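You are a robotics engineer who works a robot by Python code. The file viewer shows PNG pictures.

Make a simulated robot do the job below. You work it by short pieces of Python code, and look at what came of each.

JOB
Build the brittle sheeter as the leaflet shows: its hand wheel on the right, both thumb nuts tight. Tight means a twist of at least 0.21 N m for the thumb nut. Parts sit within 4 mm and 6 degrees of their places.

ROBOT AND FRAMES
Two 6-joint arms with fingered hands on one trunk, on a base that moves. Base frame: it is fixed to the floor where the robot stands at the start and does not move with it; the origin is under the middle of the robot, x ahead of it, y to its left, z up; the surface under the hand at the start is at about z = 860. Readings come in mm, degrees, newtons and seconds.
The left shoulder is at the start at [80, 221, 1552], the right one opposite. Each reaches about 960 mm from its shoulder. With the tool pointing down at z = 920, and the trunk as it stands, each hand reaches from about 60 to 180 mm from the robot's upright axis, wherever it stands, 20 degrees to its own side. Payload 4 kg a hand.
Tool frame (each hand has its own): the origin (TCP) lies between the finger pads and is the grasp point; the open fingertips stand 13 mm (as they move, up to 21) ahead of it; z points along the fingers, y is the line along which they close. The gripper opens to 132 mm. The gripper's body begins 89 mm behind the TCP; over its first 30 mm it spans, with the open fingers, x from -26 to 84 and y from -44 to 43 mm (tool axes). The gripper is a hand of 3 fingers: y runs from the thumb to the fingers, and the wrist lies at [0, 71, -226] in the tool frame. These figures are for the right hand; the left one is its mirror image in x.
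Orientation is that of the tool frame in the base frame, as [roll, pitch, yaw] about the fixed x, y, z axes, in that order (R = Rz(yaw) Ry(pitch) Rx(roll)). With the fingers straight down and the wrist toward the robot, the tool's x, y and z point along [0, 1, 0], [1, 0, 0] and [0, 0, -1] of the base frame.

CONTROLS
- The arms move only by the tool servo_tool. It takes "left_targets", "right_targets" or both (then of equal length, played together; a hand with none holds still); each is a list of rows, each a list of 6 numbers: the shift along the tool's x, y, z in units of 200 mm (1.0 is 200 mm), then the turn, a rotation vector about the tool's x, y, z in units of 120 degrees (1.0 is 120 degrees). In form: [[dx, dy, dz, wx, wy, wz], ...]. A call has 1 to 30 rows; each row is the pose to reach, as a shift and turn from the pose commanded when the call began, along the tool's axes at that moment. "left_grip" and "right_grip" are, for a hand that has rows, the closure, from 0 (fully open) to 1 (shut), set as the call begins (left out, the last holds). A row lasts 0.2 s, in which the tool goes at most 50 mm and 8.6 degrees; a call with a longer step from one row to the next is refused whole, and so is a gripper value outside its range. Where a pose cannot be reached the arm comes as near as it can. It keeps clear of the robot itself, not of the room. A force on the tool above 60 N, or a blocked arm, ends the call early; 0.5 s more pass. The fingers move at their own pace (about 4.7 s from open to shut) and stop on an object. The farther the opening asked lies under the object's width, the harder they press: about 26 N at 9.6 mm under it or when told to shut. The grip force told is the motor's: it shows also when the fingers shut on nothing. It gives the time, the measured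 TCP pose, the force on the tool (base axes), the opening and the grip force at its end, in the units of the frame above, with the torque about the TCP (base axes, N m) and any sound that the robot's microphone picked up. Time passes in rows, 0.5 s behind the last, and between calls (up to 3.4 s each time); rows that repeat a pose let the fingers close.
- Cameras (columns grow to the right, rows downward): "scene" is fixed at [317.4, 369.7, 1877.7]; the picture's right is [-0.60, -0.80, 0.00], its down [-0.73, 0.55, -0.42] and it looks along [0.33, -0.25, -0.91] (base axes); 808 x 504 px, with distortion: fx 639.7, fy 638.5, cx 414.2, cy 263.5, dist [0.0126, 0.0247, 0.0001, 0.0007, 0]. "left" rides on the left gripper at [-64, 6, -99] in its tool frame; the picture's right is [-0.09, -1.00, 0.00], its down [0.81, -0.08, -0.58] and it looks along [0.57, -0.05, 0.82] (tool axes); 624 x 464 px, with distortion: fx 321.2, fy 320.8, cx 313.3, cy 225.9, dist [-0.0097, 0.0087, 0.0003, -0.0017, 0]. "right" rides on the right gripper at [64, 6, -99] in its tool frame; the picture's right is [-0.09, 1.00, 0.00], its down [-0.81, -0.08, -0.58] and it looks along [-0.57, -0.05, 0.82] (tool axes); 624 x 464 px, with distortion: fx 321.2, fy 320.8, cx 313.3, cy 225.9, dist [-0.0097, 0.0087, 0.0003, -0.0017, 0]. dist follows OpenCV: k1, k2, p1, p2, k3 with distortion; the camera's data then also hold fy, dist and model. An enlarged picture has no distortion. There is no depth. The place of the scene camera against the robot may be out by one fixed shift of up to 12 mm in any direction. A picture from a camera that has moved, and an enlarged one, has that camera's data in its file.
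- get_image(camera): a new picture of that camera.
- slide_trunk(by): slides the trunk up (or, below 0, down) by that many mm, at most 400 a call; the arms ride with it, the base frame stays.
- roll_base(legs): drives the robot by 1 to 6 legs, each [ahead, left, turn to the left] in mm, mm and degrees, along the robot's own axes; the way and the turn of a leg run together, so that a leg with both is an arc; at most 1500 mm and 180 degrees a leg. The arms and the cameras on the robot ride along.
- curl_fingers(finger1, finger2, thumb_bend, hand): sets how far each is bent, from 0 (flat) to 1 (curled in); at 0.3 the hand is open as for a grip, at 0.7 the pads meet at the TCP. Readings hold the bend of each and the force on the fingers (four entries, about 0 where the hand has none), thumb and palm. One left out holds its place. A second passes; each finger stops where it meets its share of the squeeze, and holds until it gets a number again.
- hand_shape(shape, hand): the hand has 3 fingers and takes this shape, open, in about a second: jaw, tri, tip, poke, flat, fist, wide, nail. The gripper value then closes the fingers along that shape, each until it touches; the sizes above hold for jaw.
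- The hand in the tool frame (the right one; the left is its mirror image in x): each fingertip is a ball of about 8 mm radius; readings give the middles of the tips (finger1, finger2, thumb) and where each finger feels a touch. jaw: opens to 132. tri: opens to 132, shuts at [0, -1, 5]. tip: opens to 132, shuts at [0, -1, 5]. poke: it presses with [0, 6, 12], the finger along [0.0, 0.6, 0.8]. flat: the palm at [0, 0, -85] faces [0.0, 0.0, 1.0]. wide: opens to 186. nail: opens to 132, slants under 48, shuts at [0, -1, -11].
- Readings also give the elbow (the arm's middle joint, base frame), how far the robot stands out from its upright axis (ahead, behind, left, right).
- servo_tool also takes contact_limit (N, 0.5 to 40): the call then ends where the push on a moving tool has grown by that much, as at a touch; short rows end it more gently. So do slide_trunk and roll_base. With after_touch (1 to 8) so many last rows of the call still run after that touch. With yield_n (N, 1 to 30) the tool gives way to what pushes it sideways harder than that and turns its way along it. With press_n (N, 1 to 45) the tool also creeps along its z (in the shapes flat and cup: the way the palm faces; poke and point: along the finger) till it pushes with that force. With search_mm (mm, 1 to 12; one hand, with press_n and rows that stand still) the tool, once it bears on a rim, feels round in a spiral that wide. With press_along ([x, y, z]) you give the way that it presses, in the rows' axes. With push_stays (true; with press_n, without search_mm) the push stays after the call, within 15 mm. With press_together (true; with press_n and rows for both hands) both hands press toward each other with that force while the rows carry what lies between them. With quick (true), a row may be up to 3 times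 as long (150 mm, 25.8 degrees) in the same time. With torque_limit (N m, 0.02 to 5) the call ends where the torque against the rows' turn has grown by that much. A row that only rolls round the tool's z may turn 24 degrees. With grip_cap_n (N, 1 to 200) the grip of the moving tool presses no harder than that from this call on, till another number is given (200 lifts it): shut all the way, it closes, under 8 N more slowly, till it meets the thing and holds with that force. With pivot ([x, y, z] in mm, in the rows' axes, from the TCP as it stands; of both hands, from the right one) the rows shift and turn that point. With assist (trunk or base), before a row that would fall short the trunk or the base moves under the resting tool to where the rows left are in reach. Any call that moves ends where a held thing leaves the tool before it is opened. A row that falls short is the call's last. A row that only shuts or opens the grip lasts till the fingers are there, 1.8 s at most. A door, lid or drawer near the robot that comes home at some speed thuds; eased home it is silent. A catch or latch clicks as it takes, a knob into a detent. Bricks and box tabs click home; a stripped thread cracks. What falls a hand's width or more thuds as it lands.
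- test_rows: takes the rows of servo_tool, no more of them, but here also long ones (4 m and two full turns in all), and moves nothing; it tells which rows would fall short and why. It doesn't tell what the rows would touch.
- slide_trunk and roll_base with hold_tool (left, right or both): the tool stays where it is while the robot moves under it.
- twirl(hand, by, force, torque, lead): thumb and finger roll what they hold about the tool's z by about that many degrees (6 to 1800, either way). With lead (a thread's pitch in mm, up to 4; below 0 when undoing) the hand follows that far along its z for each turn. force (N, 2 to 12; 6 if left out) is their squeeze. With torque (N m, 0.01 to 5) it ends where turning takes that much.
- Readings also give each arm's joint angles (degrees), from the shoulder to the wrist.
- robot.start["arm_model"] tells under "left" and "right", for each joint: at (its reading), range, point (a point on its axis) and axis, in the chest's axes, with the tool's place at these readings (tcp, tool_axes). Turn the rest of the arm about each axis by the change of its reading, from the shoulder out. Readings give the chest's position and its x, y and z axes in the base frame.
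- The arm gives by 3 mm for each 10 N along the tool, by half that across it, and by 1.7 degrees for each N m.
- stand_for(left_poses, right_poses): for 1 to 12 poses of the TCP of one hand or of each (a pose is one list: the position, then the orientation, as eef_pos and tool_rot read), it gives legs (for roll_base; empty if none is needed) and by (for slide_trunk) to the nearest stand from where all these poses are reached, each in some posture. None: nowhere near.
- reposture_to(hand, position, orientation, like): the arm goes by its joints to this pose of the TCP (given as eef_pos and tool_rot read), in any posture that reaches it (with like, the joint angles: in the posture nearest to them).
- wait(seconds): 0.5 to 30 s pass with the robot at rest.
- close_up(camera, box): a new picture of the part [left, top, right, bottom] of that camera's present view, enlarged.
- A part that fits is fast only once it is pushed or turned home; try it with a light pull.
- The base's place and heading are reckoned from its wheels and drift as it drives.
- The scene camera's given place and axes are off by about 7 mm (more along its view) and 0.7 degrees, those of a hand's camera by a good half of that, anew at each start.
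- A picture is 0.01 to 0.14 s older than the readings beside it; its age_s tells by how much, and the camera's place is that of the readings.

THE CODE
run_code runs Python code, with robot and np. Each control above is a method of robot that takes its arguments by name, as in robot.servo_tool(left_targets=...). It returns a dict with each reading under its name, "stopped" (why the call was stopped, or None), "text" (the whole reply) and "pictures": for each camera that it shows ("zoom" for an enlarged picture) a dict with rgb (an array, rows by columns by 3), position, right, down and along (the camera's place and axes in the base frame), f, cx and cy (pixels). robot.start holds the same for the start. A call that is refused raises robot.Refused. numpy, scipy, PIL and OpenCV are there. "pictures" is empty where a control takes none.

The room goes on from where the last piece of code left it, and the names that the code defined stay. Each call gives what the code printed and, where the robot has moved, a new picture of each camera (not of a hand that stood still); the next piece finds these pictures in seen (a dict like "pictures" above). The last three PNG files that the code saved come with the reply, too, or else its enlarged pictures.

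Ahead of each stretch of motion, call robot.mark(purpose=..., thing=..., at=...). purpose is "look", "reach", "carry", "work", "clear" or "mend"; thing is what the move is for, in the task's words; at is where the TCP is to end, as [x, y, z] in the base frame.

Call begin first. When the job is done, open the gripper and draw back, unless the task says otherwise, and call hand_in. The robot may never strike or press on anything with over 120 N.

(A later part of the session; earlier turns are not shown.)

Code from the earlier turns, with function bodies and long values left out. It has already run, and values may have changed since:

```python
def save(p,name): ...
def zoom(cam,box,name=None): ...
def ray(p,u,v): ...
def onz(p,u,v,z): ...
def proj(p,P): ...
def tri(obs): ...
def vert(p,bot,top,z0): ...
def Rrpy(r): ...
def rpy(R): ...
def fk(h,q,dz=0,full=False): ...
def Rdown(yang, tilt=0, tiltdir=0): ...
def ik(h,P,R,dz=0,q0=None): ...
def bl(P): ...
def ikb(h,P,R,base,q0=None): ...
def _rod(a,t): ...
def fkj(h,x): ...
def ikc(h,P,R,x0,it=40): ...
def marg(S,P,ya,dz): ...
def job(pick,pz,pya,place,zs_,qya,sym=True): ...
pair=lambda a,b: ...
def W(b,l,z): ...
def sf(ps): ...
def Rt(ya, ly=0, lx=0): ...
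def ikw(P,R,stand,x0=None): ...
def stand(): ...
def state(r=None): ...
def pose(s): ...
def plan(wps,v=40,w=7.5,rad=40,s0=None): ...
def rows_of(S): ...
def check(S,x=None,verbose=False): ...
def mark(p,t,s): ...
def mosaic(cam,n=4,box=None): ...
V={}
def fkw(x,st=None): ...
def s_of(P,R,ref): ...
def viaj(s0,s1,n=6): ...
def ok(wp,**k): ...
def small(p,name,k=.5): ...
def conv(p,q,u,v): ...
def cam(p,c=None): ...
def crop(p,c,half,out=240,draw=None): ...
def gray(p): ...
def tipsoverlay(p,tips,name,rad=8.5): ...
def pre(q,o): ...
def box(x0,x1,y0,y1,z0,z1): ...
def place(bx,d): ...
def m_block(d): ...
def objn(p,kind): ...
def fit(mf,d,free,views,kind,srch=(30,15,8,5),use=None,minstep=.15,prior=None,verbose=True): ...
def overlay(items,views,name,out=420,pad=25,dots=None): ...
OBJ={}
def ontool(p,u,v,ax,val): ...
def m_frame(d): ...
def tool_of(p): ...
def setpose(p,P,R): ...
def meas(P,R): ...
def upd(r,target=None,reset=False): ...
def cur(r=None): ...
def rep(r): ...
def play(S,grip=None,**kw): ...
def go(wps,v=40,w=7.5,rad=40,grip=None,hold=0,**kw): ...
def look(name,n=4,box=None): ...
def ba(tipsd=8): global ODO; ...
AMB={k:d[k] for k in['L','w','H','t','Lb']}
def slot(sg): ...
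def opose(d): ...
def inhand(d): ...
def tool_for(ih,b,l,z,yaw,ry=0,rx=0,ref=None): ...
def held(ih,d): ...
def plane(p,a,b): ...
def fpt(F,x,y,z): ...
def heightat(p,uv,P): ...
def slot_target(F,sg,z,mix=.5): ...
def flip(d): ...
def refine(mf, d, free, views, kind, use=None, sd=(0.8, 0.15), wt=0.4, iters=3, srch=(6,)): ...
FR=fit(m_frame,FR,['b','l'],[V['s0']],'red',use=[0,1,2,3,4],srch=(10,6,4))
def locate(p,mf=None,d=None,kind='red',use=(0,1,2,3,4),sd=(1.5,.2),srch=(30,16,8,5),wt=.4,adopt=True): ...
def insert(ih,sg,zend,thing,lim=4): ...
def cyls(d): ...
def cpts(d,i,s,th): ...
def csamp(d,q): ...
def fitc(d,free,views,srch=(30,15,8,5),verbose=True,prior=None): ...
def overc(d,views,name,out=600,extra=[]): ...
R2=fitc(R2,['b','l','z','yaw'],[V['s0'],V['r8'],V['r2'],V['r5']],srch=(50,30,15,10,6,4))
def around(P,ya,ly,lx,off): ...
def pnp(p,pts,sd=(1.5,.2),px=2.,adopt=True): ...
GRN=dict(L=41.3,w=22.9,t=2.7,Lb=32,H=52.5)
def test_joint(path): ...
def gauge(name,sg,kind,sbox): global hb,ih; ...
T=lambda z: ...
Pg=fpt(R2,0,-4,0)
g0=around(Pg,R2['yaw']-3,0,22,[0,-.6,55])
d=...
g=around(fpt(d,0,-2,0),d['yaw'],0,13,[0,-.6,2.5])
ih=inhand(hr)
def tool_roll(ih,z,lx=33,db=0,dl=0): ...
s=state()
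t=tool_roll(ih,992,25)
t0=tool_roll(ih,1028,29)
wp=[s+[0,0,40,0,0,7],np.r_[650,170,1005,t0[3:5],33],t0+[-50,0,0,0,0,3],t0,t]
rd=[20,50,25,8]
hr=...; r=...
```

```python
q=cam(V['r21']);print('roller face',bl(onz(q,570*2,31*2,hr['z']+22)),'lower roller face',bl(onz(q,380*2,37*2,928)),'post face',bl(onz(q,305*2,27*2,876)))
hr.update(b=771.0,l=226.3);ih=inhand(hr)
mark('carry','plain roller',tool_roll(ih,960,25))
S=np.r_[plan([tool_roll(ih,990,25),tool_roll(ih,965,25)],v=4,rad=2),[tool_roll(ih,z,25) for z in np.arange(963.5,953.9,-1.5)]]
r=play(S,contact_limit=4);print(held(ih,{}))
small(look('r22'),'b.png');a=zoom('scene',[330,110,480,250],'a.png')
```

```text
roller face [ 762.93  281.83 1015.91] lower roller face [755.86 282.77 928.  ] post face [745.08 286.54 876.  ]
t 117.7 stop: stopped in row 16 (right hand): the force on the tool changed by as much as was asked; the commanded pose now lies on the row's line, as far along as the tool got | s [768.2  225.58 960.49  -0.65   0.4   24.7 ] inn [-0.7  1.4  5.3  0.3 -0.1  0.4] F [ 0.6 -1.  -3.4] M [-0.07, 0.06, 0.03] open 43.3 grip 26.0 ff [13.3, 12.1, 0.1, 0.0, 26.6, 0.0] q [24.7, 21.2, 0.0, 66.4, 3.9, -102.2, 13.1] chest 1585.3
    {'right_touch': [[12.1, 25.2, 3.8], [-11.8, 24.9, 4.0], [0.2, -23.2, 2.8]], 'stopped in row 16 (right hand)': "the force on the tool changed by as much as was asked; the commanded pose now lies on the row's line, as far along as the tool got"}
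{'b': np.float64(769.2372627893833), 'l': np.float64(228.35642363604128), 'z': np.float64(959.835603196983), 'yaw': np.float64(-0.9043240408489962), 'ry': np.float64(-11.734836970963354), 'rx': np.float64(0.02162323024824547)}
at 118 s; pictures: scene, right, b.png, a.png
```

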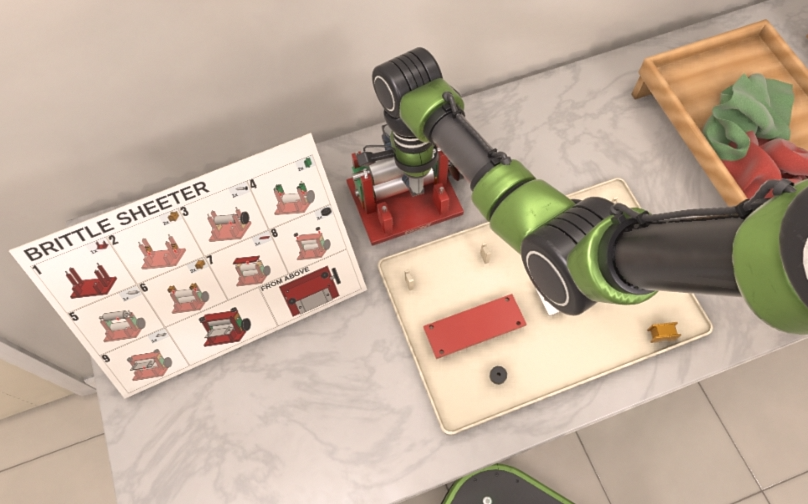

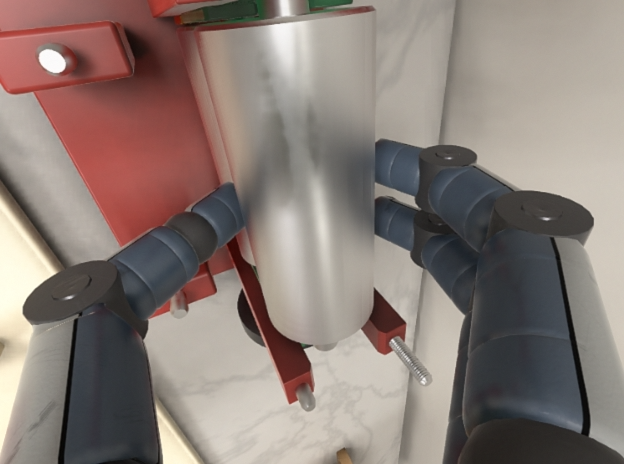

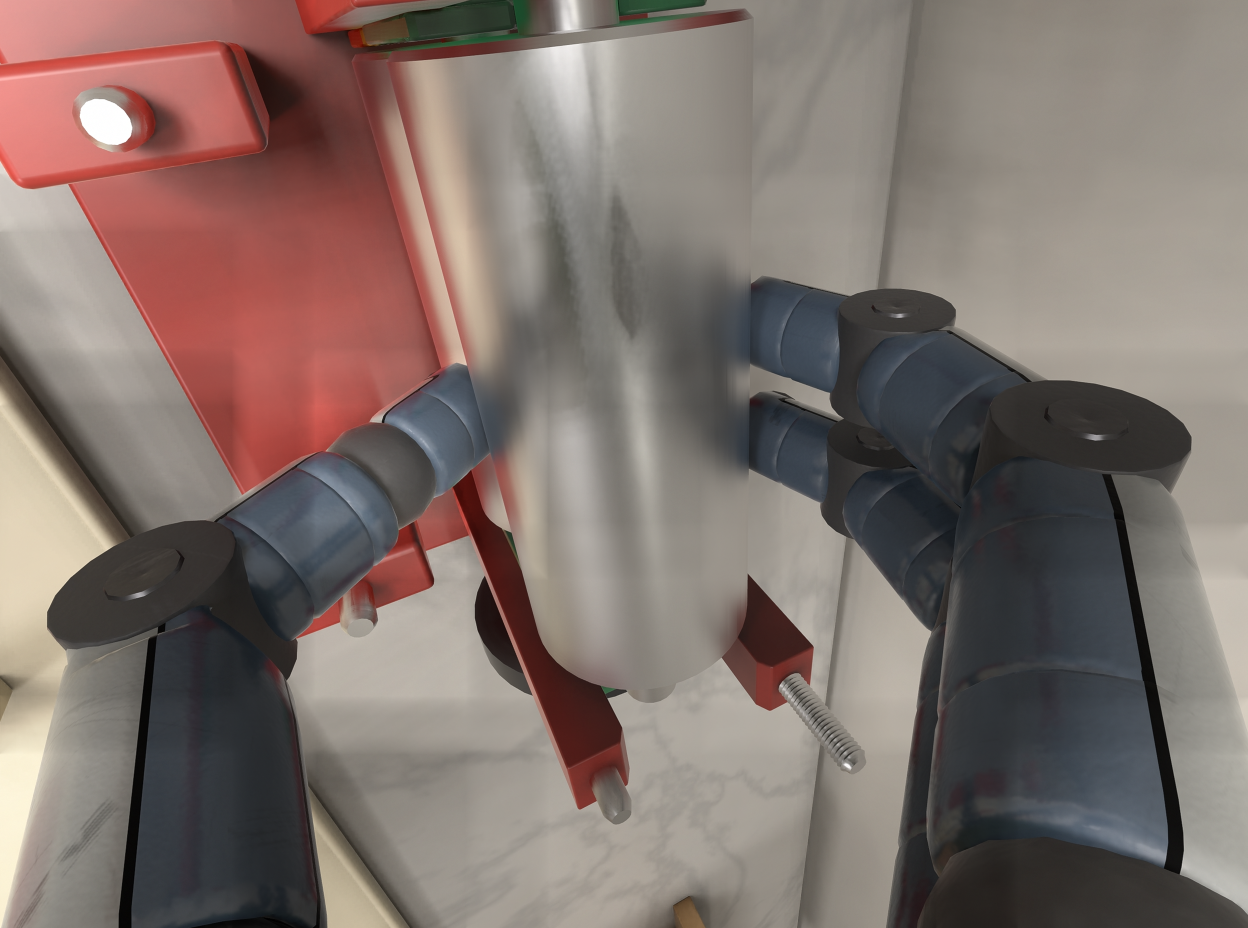

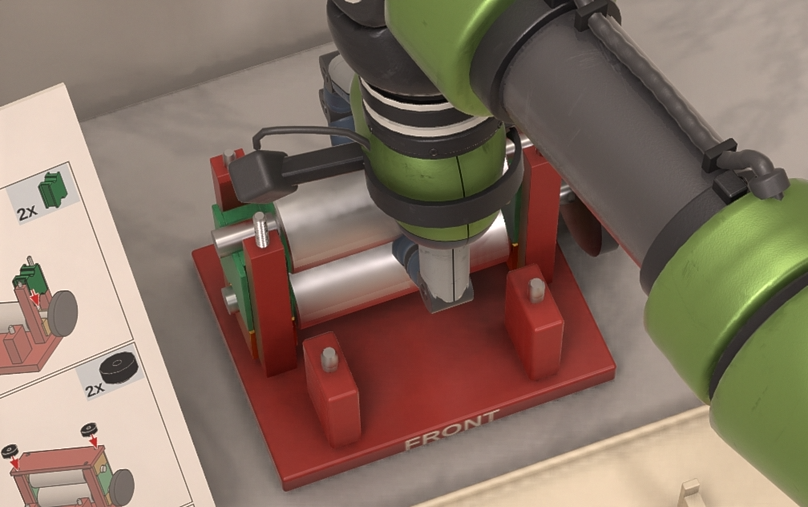

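```python
OBJ['A4']=fit(m_block,{**OBJ['A4'],**AMB},['b','l','yaw'],[V['s0'],V['r7']],'amber')
s=state();o=dict(OBJ['A4'],z=864.2);ya=o['yaw']-90
back=s+np.r_[-70*np.sin(np.radians(25)),0,70*np.cos(np.radians(25)),0,0,3]
g=(o['b'],o['l'],888,ya)
wp=[back,(660,120,1015,-45,0,22),(o['b'],o['l'],945,ya),g];rd=[20,50,25]
if ok(wp,rad=rd):
    mark('clear','plain roller',back);r=play([s],grip=0.56)
    mark('reach','amber bearing block',g);S=plan(wp,rad=rd);r=play(S[:8]);r=play(np.r_[S[8:],S[-1:]],grip=0.70)
    look('r23',4,[150,60,470,330]);d=fit(m_block,o,['b','l'],[V['r23']],'amber',srch=(40,25,15));d=fit(m_block,d,['b','l','z','yaw'],[V['r23']],'amber',srch=(15,8,5));overlay([m_block(d)],[V['r23']],'a.png',500,100)
    V['s23']=mosaic('scene',6,[330,100,500,260]);Fn=fit(m_frame,FR,['b','l','yaw'],[V['s23']],'red',use=[0,1,2,3,4],srch=(10,6,4))
    hr2=fitc(dict(hr,b=769.4,l=227.5,z=960,rx=0,yaw=-.5),['z','l','rx'],[V['s23']],srch=(12,8,5));small(V['s23'],'b.png',1)
```

```text
{'b': 522.17, 'l': -103.27, 'yaw': -32.11} n [71, 191] med px 0.51
rows 21 jmin [  24.   -2.   70.    4. -115.   14.] jmax [ 85.  20.  98.  38. -92.  77.] err 0.0
t 119.0 stop: None | s [767.75 225.45 960.3   -0.57   0.41  24.72] inn [ 0.2  1.4 -0.6 -0.1  0.1  0. ] F [ 0.7 -0.4  0.1] M [-0.02, -0.01, 0.0] open 57.5 grip 0.1 ff [0.0, 0.0, 0.2, 0.0, 0.1, 0.1] q [24.7, 21.2, 0.0, 66.3, 3.9, -102.1, 13.1] chest 1586.0
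    {'left_mean force': [-0.17, -0.04, 0.22], 'right_mean force': [0.1, -0.04, -1.15]}
t 121.9 stop: None | s [ 664.57  123.85 1012.44  -42.58    0.09   21.88] inn [ 2.2 -0.  -3.3 -0.2  0.3 -0.4] F [-0.4  0.9 -0.3] M [-0.02, 0.05, 0.01] open 57.5 grip 0.0 ff [0.0, 0.0, 0.0, 0.0, 0.0, 0.1] q [34.1, 5.1, 0.0, 96.5, 14.1, -113.6, 49.5] chest 1585.0
t 125.0 stop: None | s [ 522.57 -103.91  887.32 -122.12   -0.08   -0.05] inn [ 1.5 -2.4 -2.6  0.2 -0.3  0. ] F [-0.7 -0.8 -0.2] M [-0.04, -0.02, -0.01] open 39.0 grip 0.0 ff [0.0, 0.0, 0.0, 0.0, 0.0, 0.1] q [85.5, 1.1, 0.0, 78.4, 38.3, -92.5, 70.9] chest 1586.1
{'b': 521.38, 'l': -101.04} n [218] med px 1.56
{'b': 521.72, 'l': -101.41, 'z': 865.44, 'yaw': -31.86} n [213] med px 0.5
{'b': 771.07, 'l': 226.78, 'yaw': -0.63} n [178] med px 0.47
{'z': 959.77, 'l': 228.02, 'rx': 0.58} n [188] med px 0.47
at 125 s; pictures: scene, right, a.png, b.png
```

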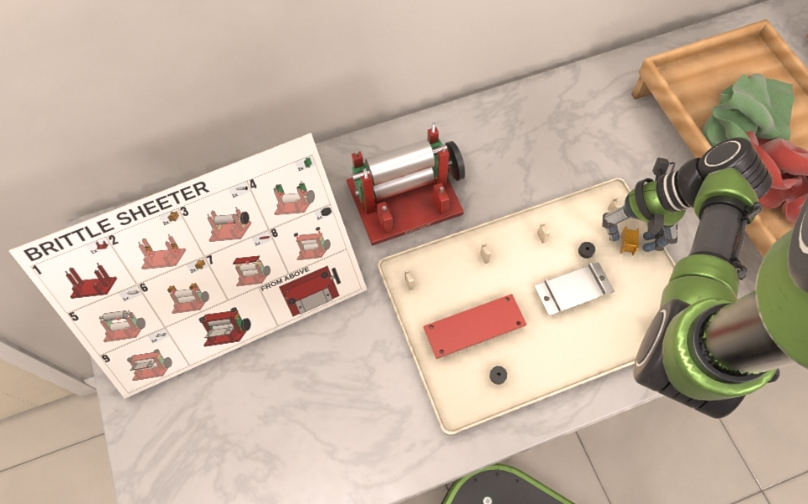

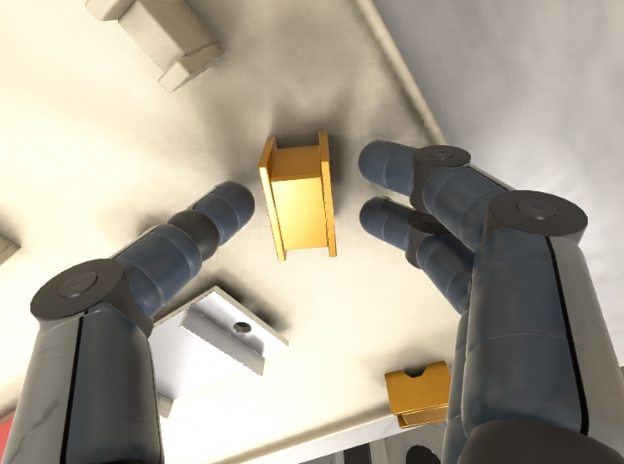

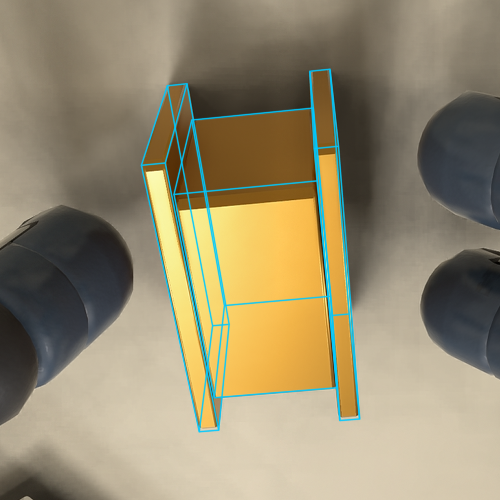

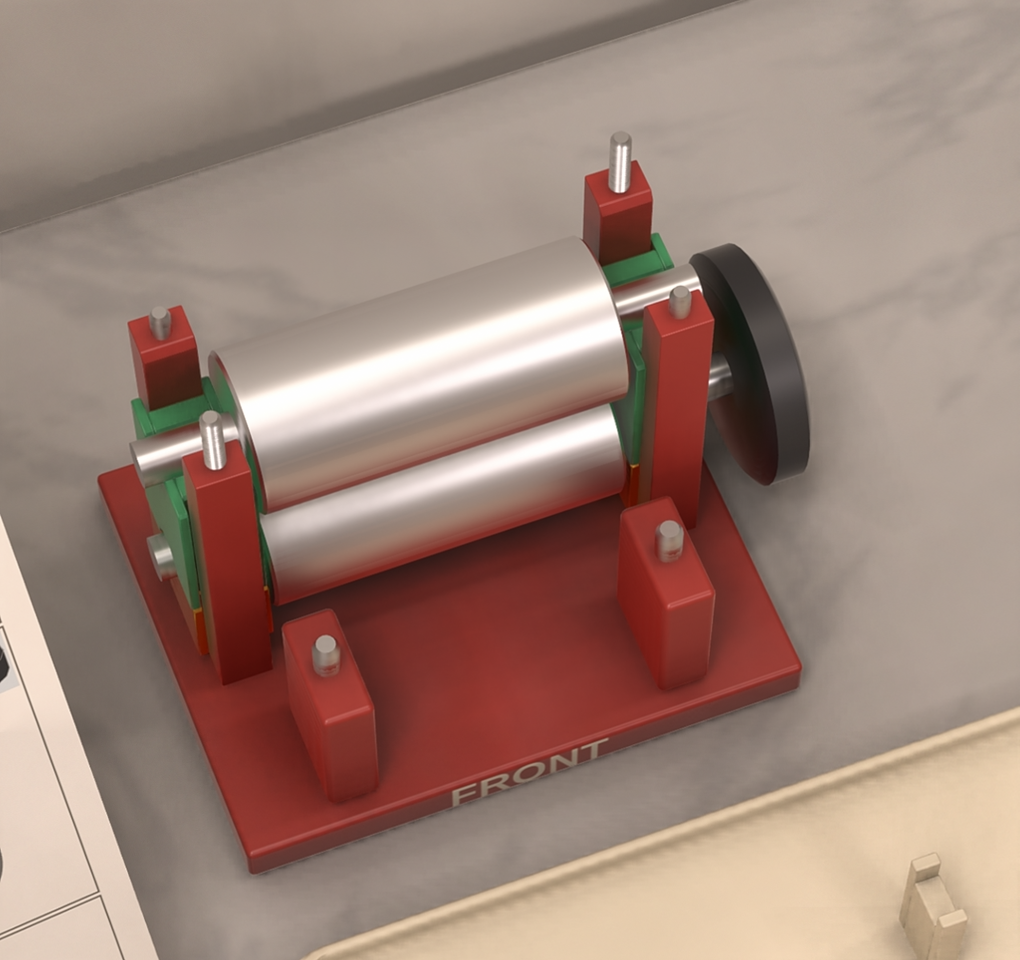

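```python
r=go([(d['b'],d['l'],d['z']+24,d['yaw']-90,0,2)],grip=1.0,hold=4,grip_cap_n=12);print(r['right_fingertips'])
look('g',4,[180,90,440,300]);hb=fit(m_block,dict(d,rx=0,ry=0),['b','l','z','yaw','rx','ry'],[V['g']],'amber',srch=(20,12,8,5));ih=inhand(hb);print(ih[0])
s=state();t=tool_for(ih,*slot(1),991,FR['yaw'],ref=-90);t0=t+[0,0,30,0,0,0];print(t)
wp=[s+[0,2,55,0,0,0],(690,235,1045,-95,0,1),t0,t];rd=[25,50,10]
if min(r['right_finger forces'][:2])>2 and ok(wp,rad=rd):
    mark('carry','amber bearing block',t);r=go(wp,rad=rd,hold=1);gauge('r24',1,'amber',[290,90,420,230])
```

```text
t 126.5 stop: None | s [ 521.83 -101.55  889.46 -121.81    0.02    1.98] inn [ 0.5 -0.6  0.1  0.1  0.1 -0.2] F [0.2 0.5 0.4] M [-0.02, -0.04, 0.04] open 19.4 grip 11.8 ff [5.8, 5.2, 0.0, 0.0, 11.5, 0.1] q [84.0, 0.0, 0.0, 80.6, 36.7, -91.9, 72.0] chest 1586.1
    {'left_mean force': [0.12, 0.0, 0.14], 'right_mean force': [0.4, 0.28, 0.22], 'right_touch': [[12.3, 13.4, 5.3], [-11.1, 12.8, 4.2], [0.2, -10.1, 4.1]]}
[[12.1, 19.1, 4.8], [-11.7, 18.5, 4.7], [0.0, -16.9, 4.1]]
{'b': 521.74, 'l': -101.94, 'z': 865.6, 'yaw': -31.79, 'rx': 2.02, 'ry': -0.2} n [188] med px 0.41
[ 0.02 -0.51 23.91]
[ 770.65  296.25 1014.89  -90.49   -0.16    3.97]
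rows 16 jmin [ 23.  -4.  64.  35. -99.  75.] jmax [ 83.  28. 101.  39. -84. 108.] err 0.0
t 130.2 stop: None | s [ 770.51  296.37 1015.44  -90.48   -0.17    4.02] inn [-0.8  0.6  2.9 -0.2 -0.  -0. ] F [ 0.1 -0.5 -1.9] M [0.01, 0.01, -0.03] open 19.5 grip 12.3 ff [5.4, 5.8, 0.0, 0.1, 11.3, 0.0] q [23.5, 27.0, 0.0, 66.2, 35.0, -84.5, 103.2] chest 1585.7
    {'right_touch': [[12.1, 13.3, 5.1], [-12.1, 12.8, 5.1], [-0.5, -10.6, 3.7]]}
locate [ 0.19  0.47  1.89 -0.06 -0.03  0.08] n 119 med 0.41
{'b': 770.68, 'l': 295.35, 'z': 994.03, 'yaw': -0.46, 'rx': -1.63, 'ry': -0.15} n [194] med px 0.45
[ 0.08 -0.15 23.98] [770.59 295.11]
{'b': 770.96, 'l': 296.0} n [73] med px 0.59
at 130 s; pictures: scene, right, b.png, a.png
```

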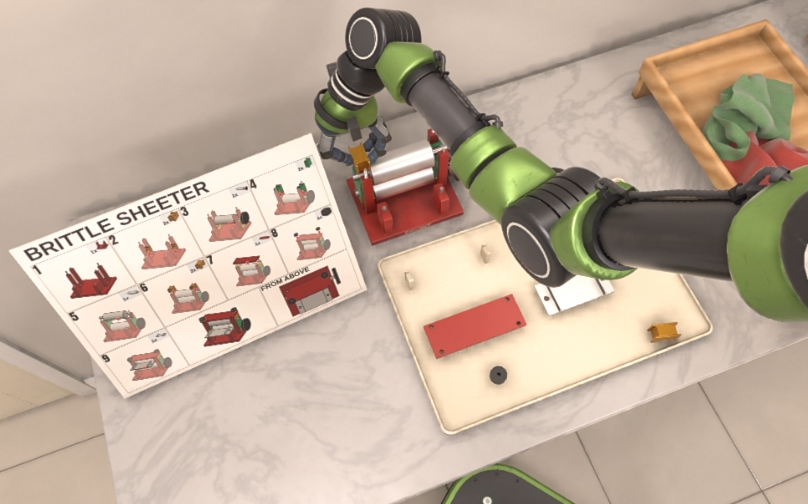

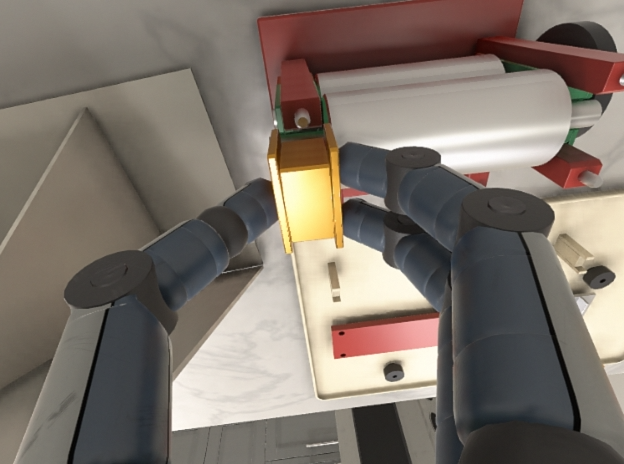

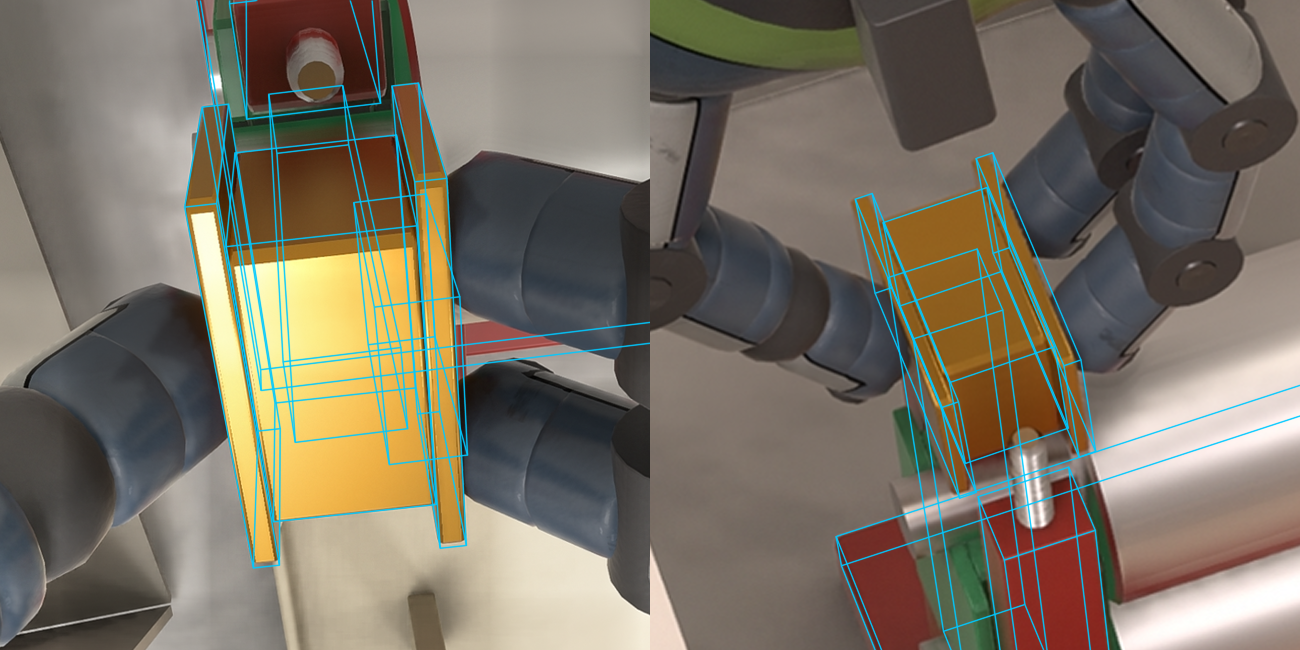

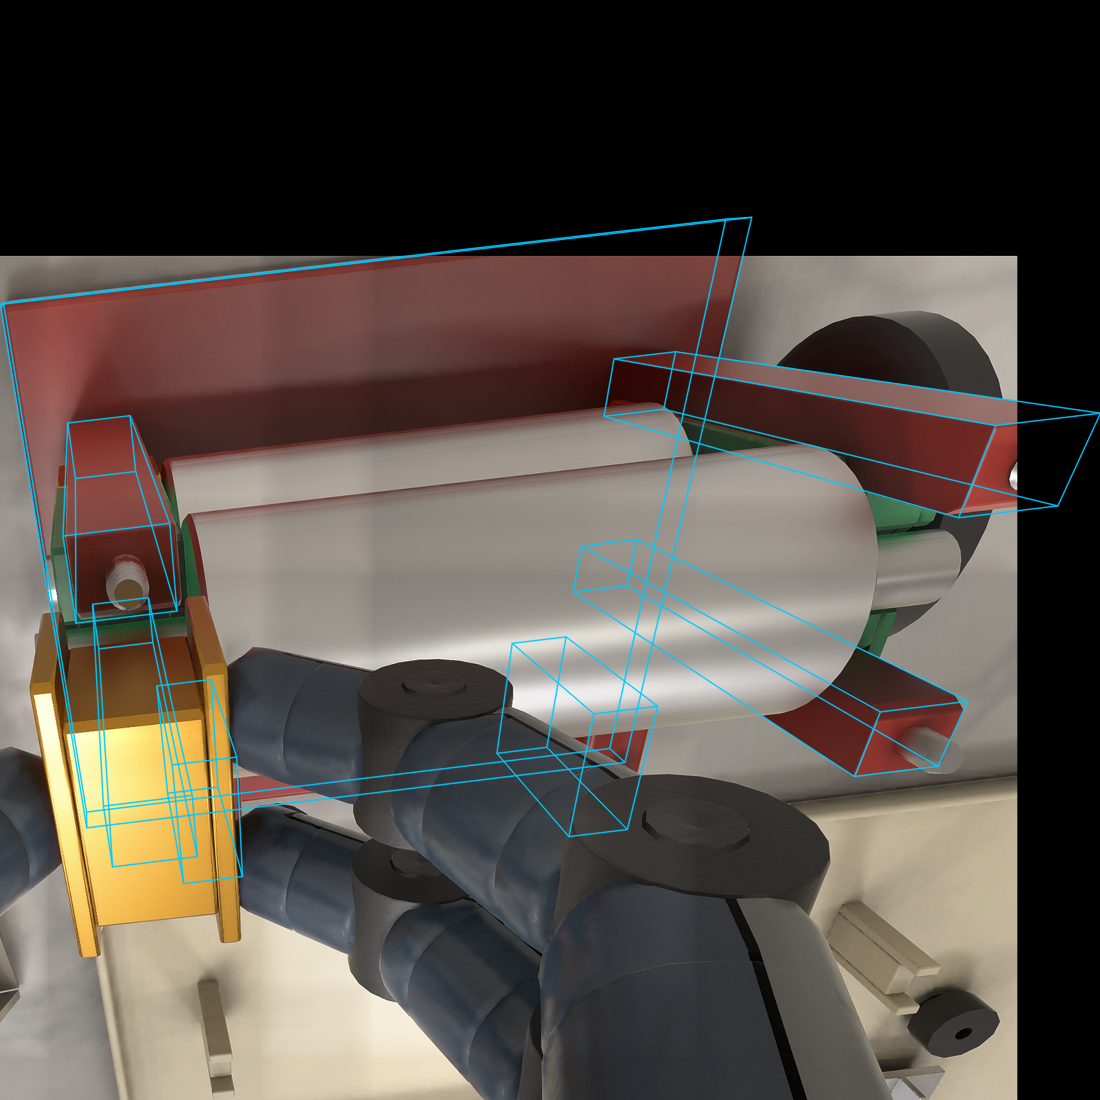

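```python
hb.update(l=295.45);ih=inhand(hb)
r=insert(ih,1,972.0,'amber bearing block',lim=5)
a=zoom('scene',[320,120,420,230],'b.png')
```

```text
t 131.9 stop: None | s [770.81 295.84 995.89 -90.43  -0.27   2.46] inn [ 2.1 -0.6 -0.9  0.1  0.2 -0.1] F [-1.7  1.5  0.5] M [0.03, 0.02, -0.03] open 19.4 grip 12.5 ff [5.0, 7.6, 0.0, 0.0, 12.9, 0.1] q [24.5, 27.2, 0.0, 61.9, 37.1, -81.4, 99.7] chest 1585.1
    {'right_touch': [[12.1, 12.1, 5.3], [-9.9, 12.7, 6.8], [0.2, -11.2, 4.0]]}
at 132 s; pictures: scene, right, b.png
```

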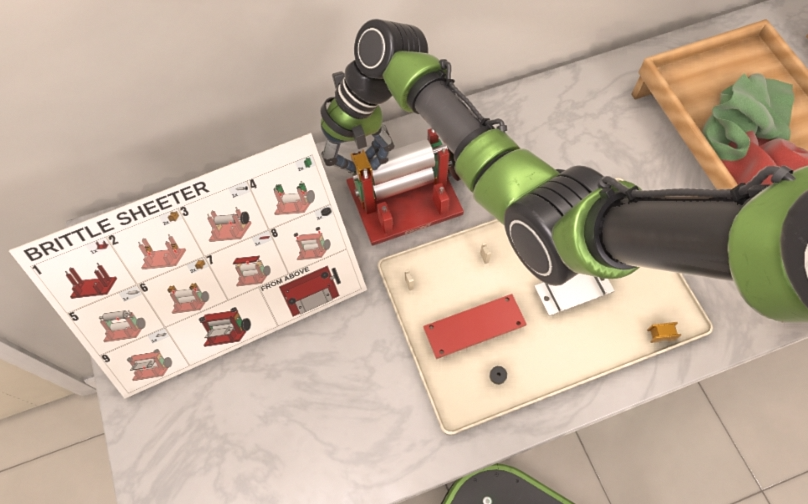

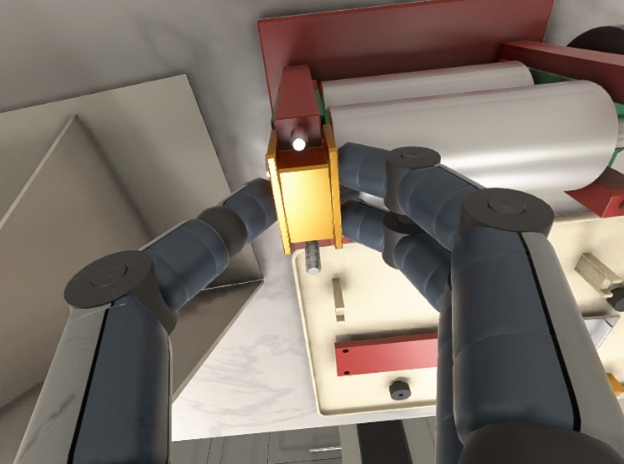

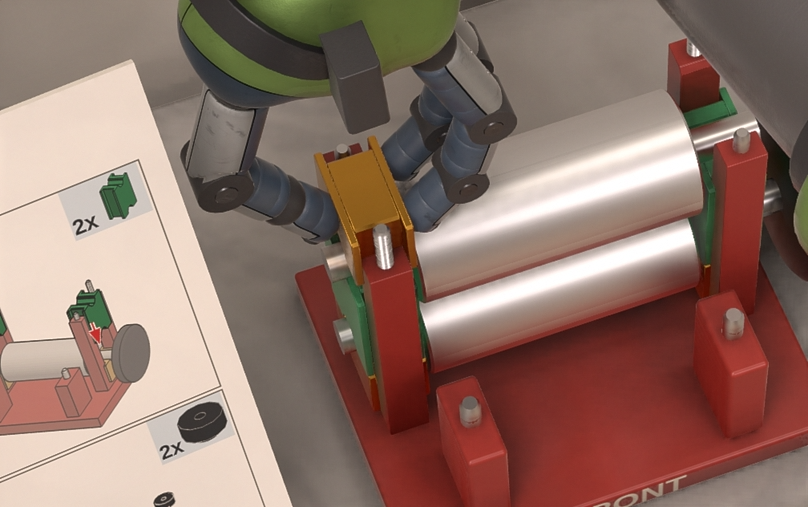

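```python
s=state();o=dict(OBJ['A3'],z=864.2);ya=o['yaw']-270
g=(o['b'],o['l'],889,ya)
wp=[s+[0,-1,42,0,0,0],(640,150,1030,-112,0,0),(430,-50,965,-170),(o['b'],o['l'],930,ya),g];rd=[12,60,40,15]
if ok(wp,rad=rd):
    mark('clear','amber bearing block',wp[0]);r=play([s+[0,0,1,0,0,0]]*2,grip=0.71)
    mark('reach','amber bearing block',g);r=go(wp,rad=rd,hold=1)
    look('r25',4,[150,60,470,330]);d=fit(m_block,o,['b','l'],[V['r25']],'amber',srch=(40,25,15));d=fit(m_block,d,['b','l','z','yaw'],[V['r25']],'amber',srch=(15,8,5));overlay([m_block(d)],[V['r25']],'a.png',500,100)
    V['s25']=mosaic('scene',6,[330,100,500,260])
    e=fit(m_block,dict(AMB,b=slot(1)[0],l=slot(1)[1],z=960,yaw=FR['yaw']),['z'],[V['s25']],'amber',srch=(10,6,4));overlay([m_block(e)],[V['s25']],'b.png',700,100)
```

```text
rows 20 jmin [ 24. -31.  64.  35. -90. 102.] jmax [110.  28. 117.  39. -59. 117.] err 0.0
right hand would fall short: row 18, 19, 20 (row 18: joint 1 at its end (1 is at the shoulder); short by 10.0 mm and 2.0 degrees; no clear posture reaches the last pose from here; it does with the base 0.0 mm ahead and 100.0 to the left; it does with the tool turned by [-8.0, -13.0, 0.0] degrees about the base axes; with assist the robot looks for a place from which the rows are in reach)
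right fingertips at the last pose, as now bent (base frame): [[300.0, -167.0, 880.0], [312.0, -146.0, 880.0], [336.0, -174.0, 881.0]]
at 132 s; pictures: scene
```

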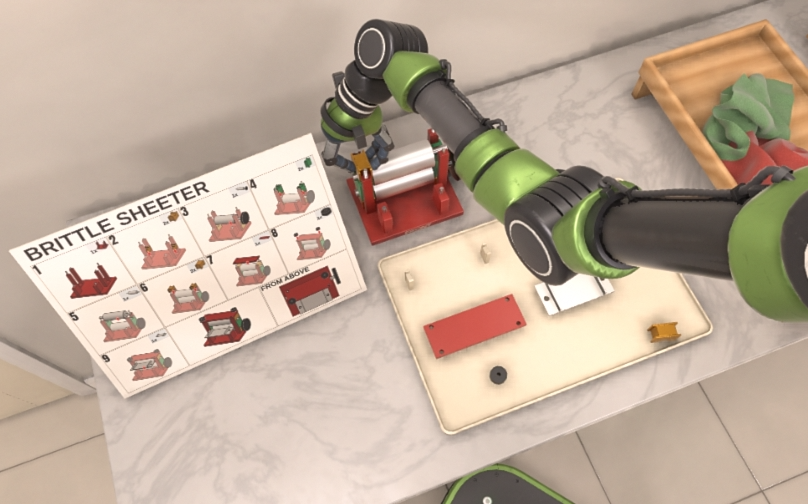

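```python
ya=o['yaw']-90
for ly in[0,-6]:
    for lx in[2,5,7]: print(ly,lx,ikw(W(o['b'],o['l'],888),Rt(ya,ly,lx),stand())[0].round(0))
g=around(W(o['b'],o['l'],883),ya,-5,5,[0,-.5,4]);g0=around(W(o['b'],o['l'],920),ya,-5,14,[0,-.5,4])
wp=[s+[0,-1,42,0,0,0],(660,170,1025,-75,0,12),(440,-45,960,-25,-3,24),g0,g];rd=[12,60,40,15]
if ok(wp,rad=rd):
    mark('clear','amber bearing block',wp[0]);r=play([s+[0,0,1,0,0,0]]*2,grip=0.71)
    mark('reach','amber bearing block',g);r=go(wp,rad=rd,hold=1)
    look('r25',4,[150,60,470,330]);d=fit(m_block,o,['b','l'],[V['r25']],'amber',srch=(40,25,15));d=fit(m_block,d,['b','l','z','yaw'],[V['r25']],'amber',srch=(15,8,5));overlay([m_block(d)],[V['r25']],'a.png',500,100)
    V['s25']=mosaic('scene',6,[330,100,500,260])
    e=fit(m_block,dict(AMB,b=slot(1)[0],l=slot(1)[1],z=960,yaw=FR['yaw']),['z'],[V['s25']],'amber',srch=(10,6,4));overlay([m_block(e)],[V['s25']],'b.png',700,100)
```

```text
0 2 [  85.  -15.   96.  -21. -112.  -35.]
0 5 [  86.  -17.   98.  -20. -109.  -36.]
0 7 [  87.  -18.   99.  -20. -108.  -37.]
-6 2 [  80.  -17.   97.  -23. -111.  -29.]
-6 5 [  82.  -19.   99.  -22. -108.  -29.]
-6 7 [  83.  -20.  100.  -22. -106.  -30.]
rows 19 jmin [  24.  -24.   64.  -22. -117.  -34.] jmax [ 86.  28. 115.  37. -83. 104.] err 0.1
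t 132.9 stop: None | s [770.85 295.52 996.67 -90.43  -0.22   2.46] inn [ 0.3 -2.6 -1.8 -0.   0.4  0. ] F [0.8 0.8 1.6] M [-0.01, -0.04, 0.02] open 42.6 grip 0.0 ff [0.7, 0.4, 0.1, 0.1, 0.0, 0.0] q [24.5, 26.9, 0.0, 62.2, 37.0, -81.4, 99.7] chest 1585.7
    {'right_touch': [[7.5, 27.4, 13.0], [-7.6, 28.8, 14.5], None]}
t 137.5 stop: None | s [354.63 -71.76 886.76 -14.7   -5.     4.97] inn [-0.9 -0.4 -1.6  0.2 -0.   0.1] F [-0.4  0.3  5.9] M [0.1, 0.14, 0.01] open 38.7 grip 0.1 ff [0.0, 0.0, 0.0, 0.0, 6.5, 0.0] q [83.4, -17.9, 0.0, 97.1, -22.2, -107.1, -31.4] chest 1585.0
    {'right_touch': [None, None, [2.1, -27.6, 11.9]]}
{'b': 355.61, 'l': -71.09} n [212] med px 1.71
{'b': 355.7, 'l': -70.5, 'z': 865.53, 'yaw': 75.1} n [192] med px 0.4
{'z': 961.58} n [48] med px 1.0
at 138 s; pictures: scene, right, a.png, b.png
```

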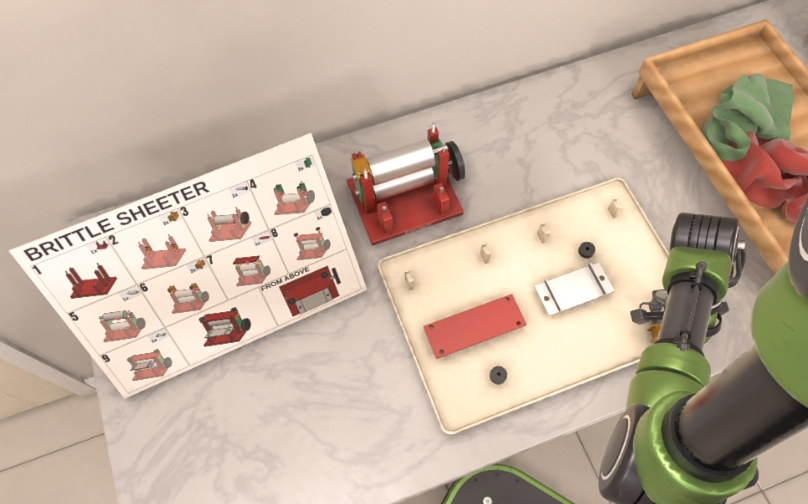

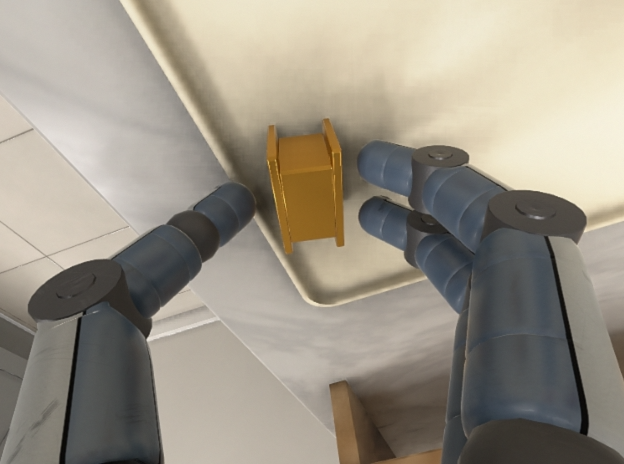

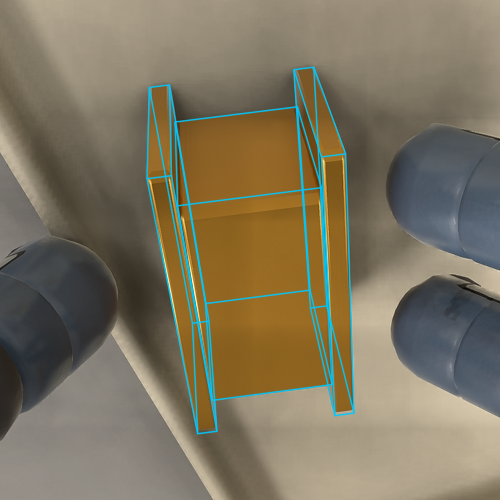

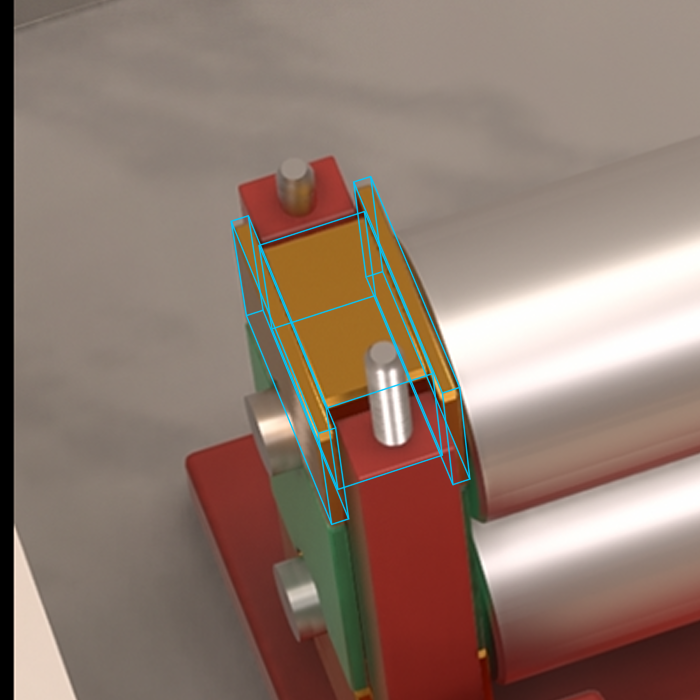

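```python
g=around(W(d['b'],d['l'],d['z']+19.7),d['yaw']-90,-2,3,[0,-.5,4])
r=go([g],grip=1.0,hold=4,grip_cap_n=12);print(r['right_fingertips'])
look('g',4,[180,90,440,300]);hb=flip(fit(m_block,dict(d,rx=0,ry=0),['b','l','z','yaw','rx','ry'],[V['g']],'amber',srch=(20,12,8,5)));ih=inhand(hb);print(ih[0])
s=state();t=tool_for(ih,*slot(-1),992,FR['yaw'],ref=90);t0=t+[0,0,28,0,0,0];print(t)
wp=[s+[4,0,42,12,0,7],(490,-10,985,50,0,12),(690,125,1042,88,0,3),t0,t];rd=[15,50,50,10]
if min(r['right_finger forces'][:2])>2 and ok(wp,rad=rd):
    mark('carry','amber bearing block',t);r=go(wp,rad=rd,hold=1);gauge('r26',-1,'amber',[370,80,500,230])
```

```text
t 139.3 stop: None | s [351.83 -69.76 886.3  -15.05  -2.1    2.6 ] inn [-4.2  0.7 -2.9  0.4 -0.1  0.1] F [-3.8  0.3 -0.8] M [-0.04, 0.07, 0.13] open 25.8 grip 12.2 ff [1.7, 3.5, 0.1, 0.1, 9.8, 0.1] q [84.3, -16.2, 0.0, 95.7, -21.6, -110.0, -33.4] chest 1584.3
    {'left_mean force': [-0.18, 0.14, 0.23], 'right_mean force': [-1.84, 0.14, 0.46], 'right_touch': [[10.8, 4.3, 2.7], [-11.8, 6.3, 4.1], [5.6, -25.9, 11.9]]}
[[12.6, 11.3, 2.8], [-11.7, 11.9, 4.0], [-0.2, -26.2, 2.7]]
{'b': 355.39, 'l': -71.06, 'z': 865.45, 'yaw': 76.51, 'rx': -0.51, 'ry': -0.06} n [20] med px 0.0
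[ 0.54  2.77 21.32]
[ 768.96  155.36 1013.21   88.02   -2.18    2.16]
at 139 s; pictures: scene, right, 992_zoom.png, 993_zoom.png, 994_zoom.png
```

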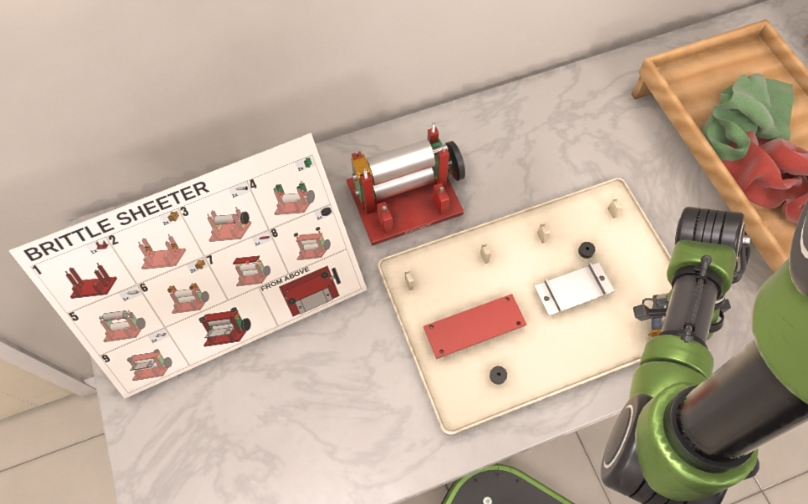

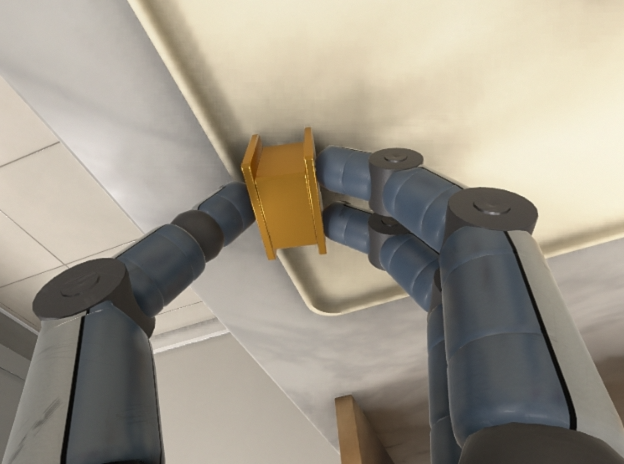

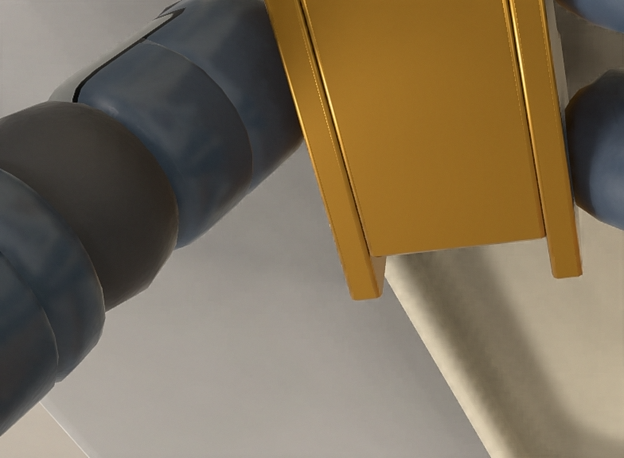

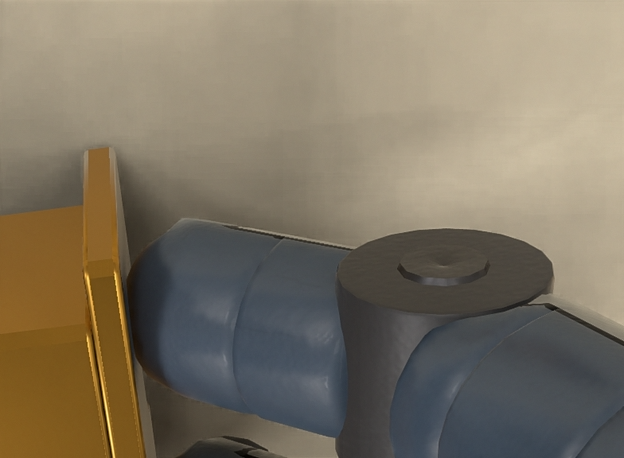

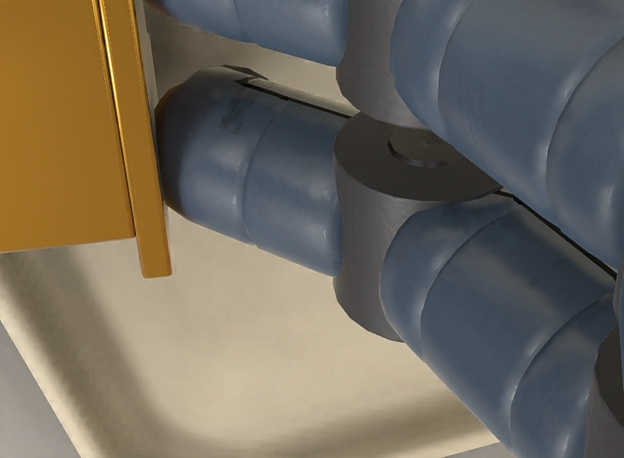

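```python
look('r27');print(state());q=cam(V['r27'])
pts=[((1,-1),(241,172)),((1,1),(309,168)),((-1,-1),(268,260)),((-1,1),(326,253))]
for k,uv in pts: print(k,bl(onz(q,uv[0]*4,uv[1]*4,891)))
c=np.mean([bl(onz(q,uv[0]*4,uv[1]*4,891)) for k,uv in pts],0)
best=None
for rx in(0,-6,-12):
    e=fit(m_block,dict(d,b=c[0]-rx*.45,l=c[1],z=864.5,rx=rx,ry=0,yaw=78),['b','l','z','yaw','rx','ry'],[V['r27']],'amber',srch=(40,25,15,8,5))
    if best is None or len(fit.data[0][1])>best[0]: best=(len(fit.data[0][1]),e)
e=best[1];overlay([m_block(e)],[V['r27']],'a.png',800,200)
P,R=cur();print('thumb touch',bl(P+R@np.array([5.6,-25.9,11.9])))
```

```text
[351.83 -69.85 886.63 -14.97  -2.11   2.67]
(1, -1) [337.57 -47.82 891.  ]
(1, 1) [358.41 -54.72 891.  ]
(-1, -1) [329.1  -86.04 891.  ]
(-1, 1) [351.49 -91.64 891.  ]
{'b': 345.27, 'l': -68.46, 'z': 864.97, 'yaw': 76.67, 'rx': -0.02, 'ry': -2.05} n [254] med px 0.73
{'b': 345.26, 'l': -68.5, 'z': 864.94, 'yaw': 76.69, 'rx': -0.02, 'ry': -1.87} n [255] med px 0.71
{'b': 345.25, 'l': -68.51, 'z': 864.95, 'yaw': 76.68, 'rx': -0.01, 'ry': -1.79} n [254] med px 0.62
thumb touch [328.69 -58.37 873.34]
at 139 s; pictures: a.png
```

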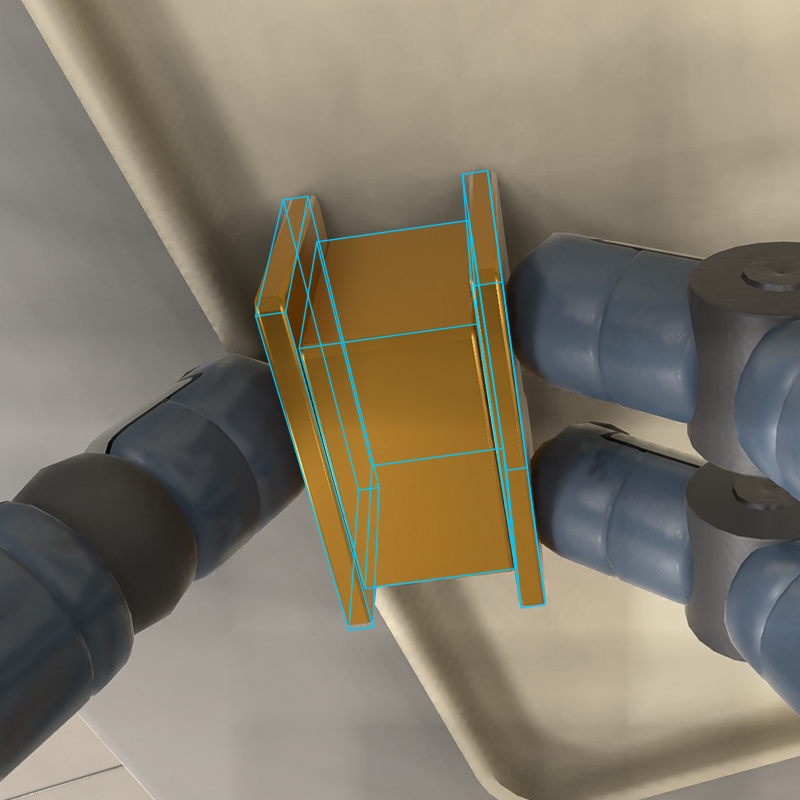

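```python
g=np.array([e['b'],e['l'],890.3,e['yaw']-90,-2,2.3])
mark('mend','amber bearing block',g)
s=state();r=play(np.array([s+[0,0,2,0,0,0],s+[-1,0,3.5,0,0,0],(s+g)/2+[0,0,1.8,0,0,0],g,g]),grip=0.73);print(r['right_fingertips'])
look('r28',4,[150,60,470,330]);d=fit(m_block,dict(e,rx=0,ry=0),['b','l'],[V['r28']],'amber',srch=(40,25,15));d=fit(m_block,d,['b','l','z','yaw'],[V['r28']],'amber',srch=(15,8,5));overlay([m_block(d)],[V['r28']],'a.png',500,150);print(state())
```

```text
t 140.5 stop: None | s [346.87 -68.04 890.01 -13.4   -1.93   2.48] inn [ 4.5  1.3 -0.8 -0.5  0.2  0.2] F [-0.6  1.   0. ] M [0.01, 0.03, -0.01] open 35.0 grip 0.0 ff [0.1, 0.0, 0.0, 0.0, 0.0, 0.1] q [84.8, -17.0, 0.0, 96.9, -22.4, -109.8, -35.7] chest 1584.7
[[11.8, 25.5, 4.9], [-11.6, 25.6, 5.4], [0.4, -28.0, 3.9]]
{'b': 345.34, 'l': -68.15} n [205] med px 1.58
{'b': 345.26, 'l': -68.52, 'z': 864.26, 'yaw': 77.24} n [195] med px 0.48
[347.48 -68.39 889.85 -13.42  -1.92   2.58]
at 141 s; pictures: scene, right, a.png
```

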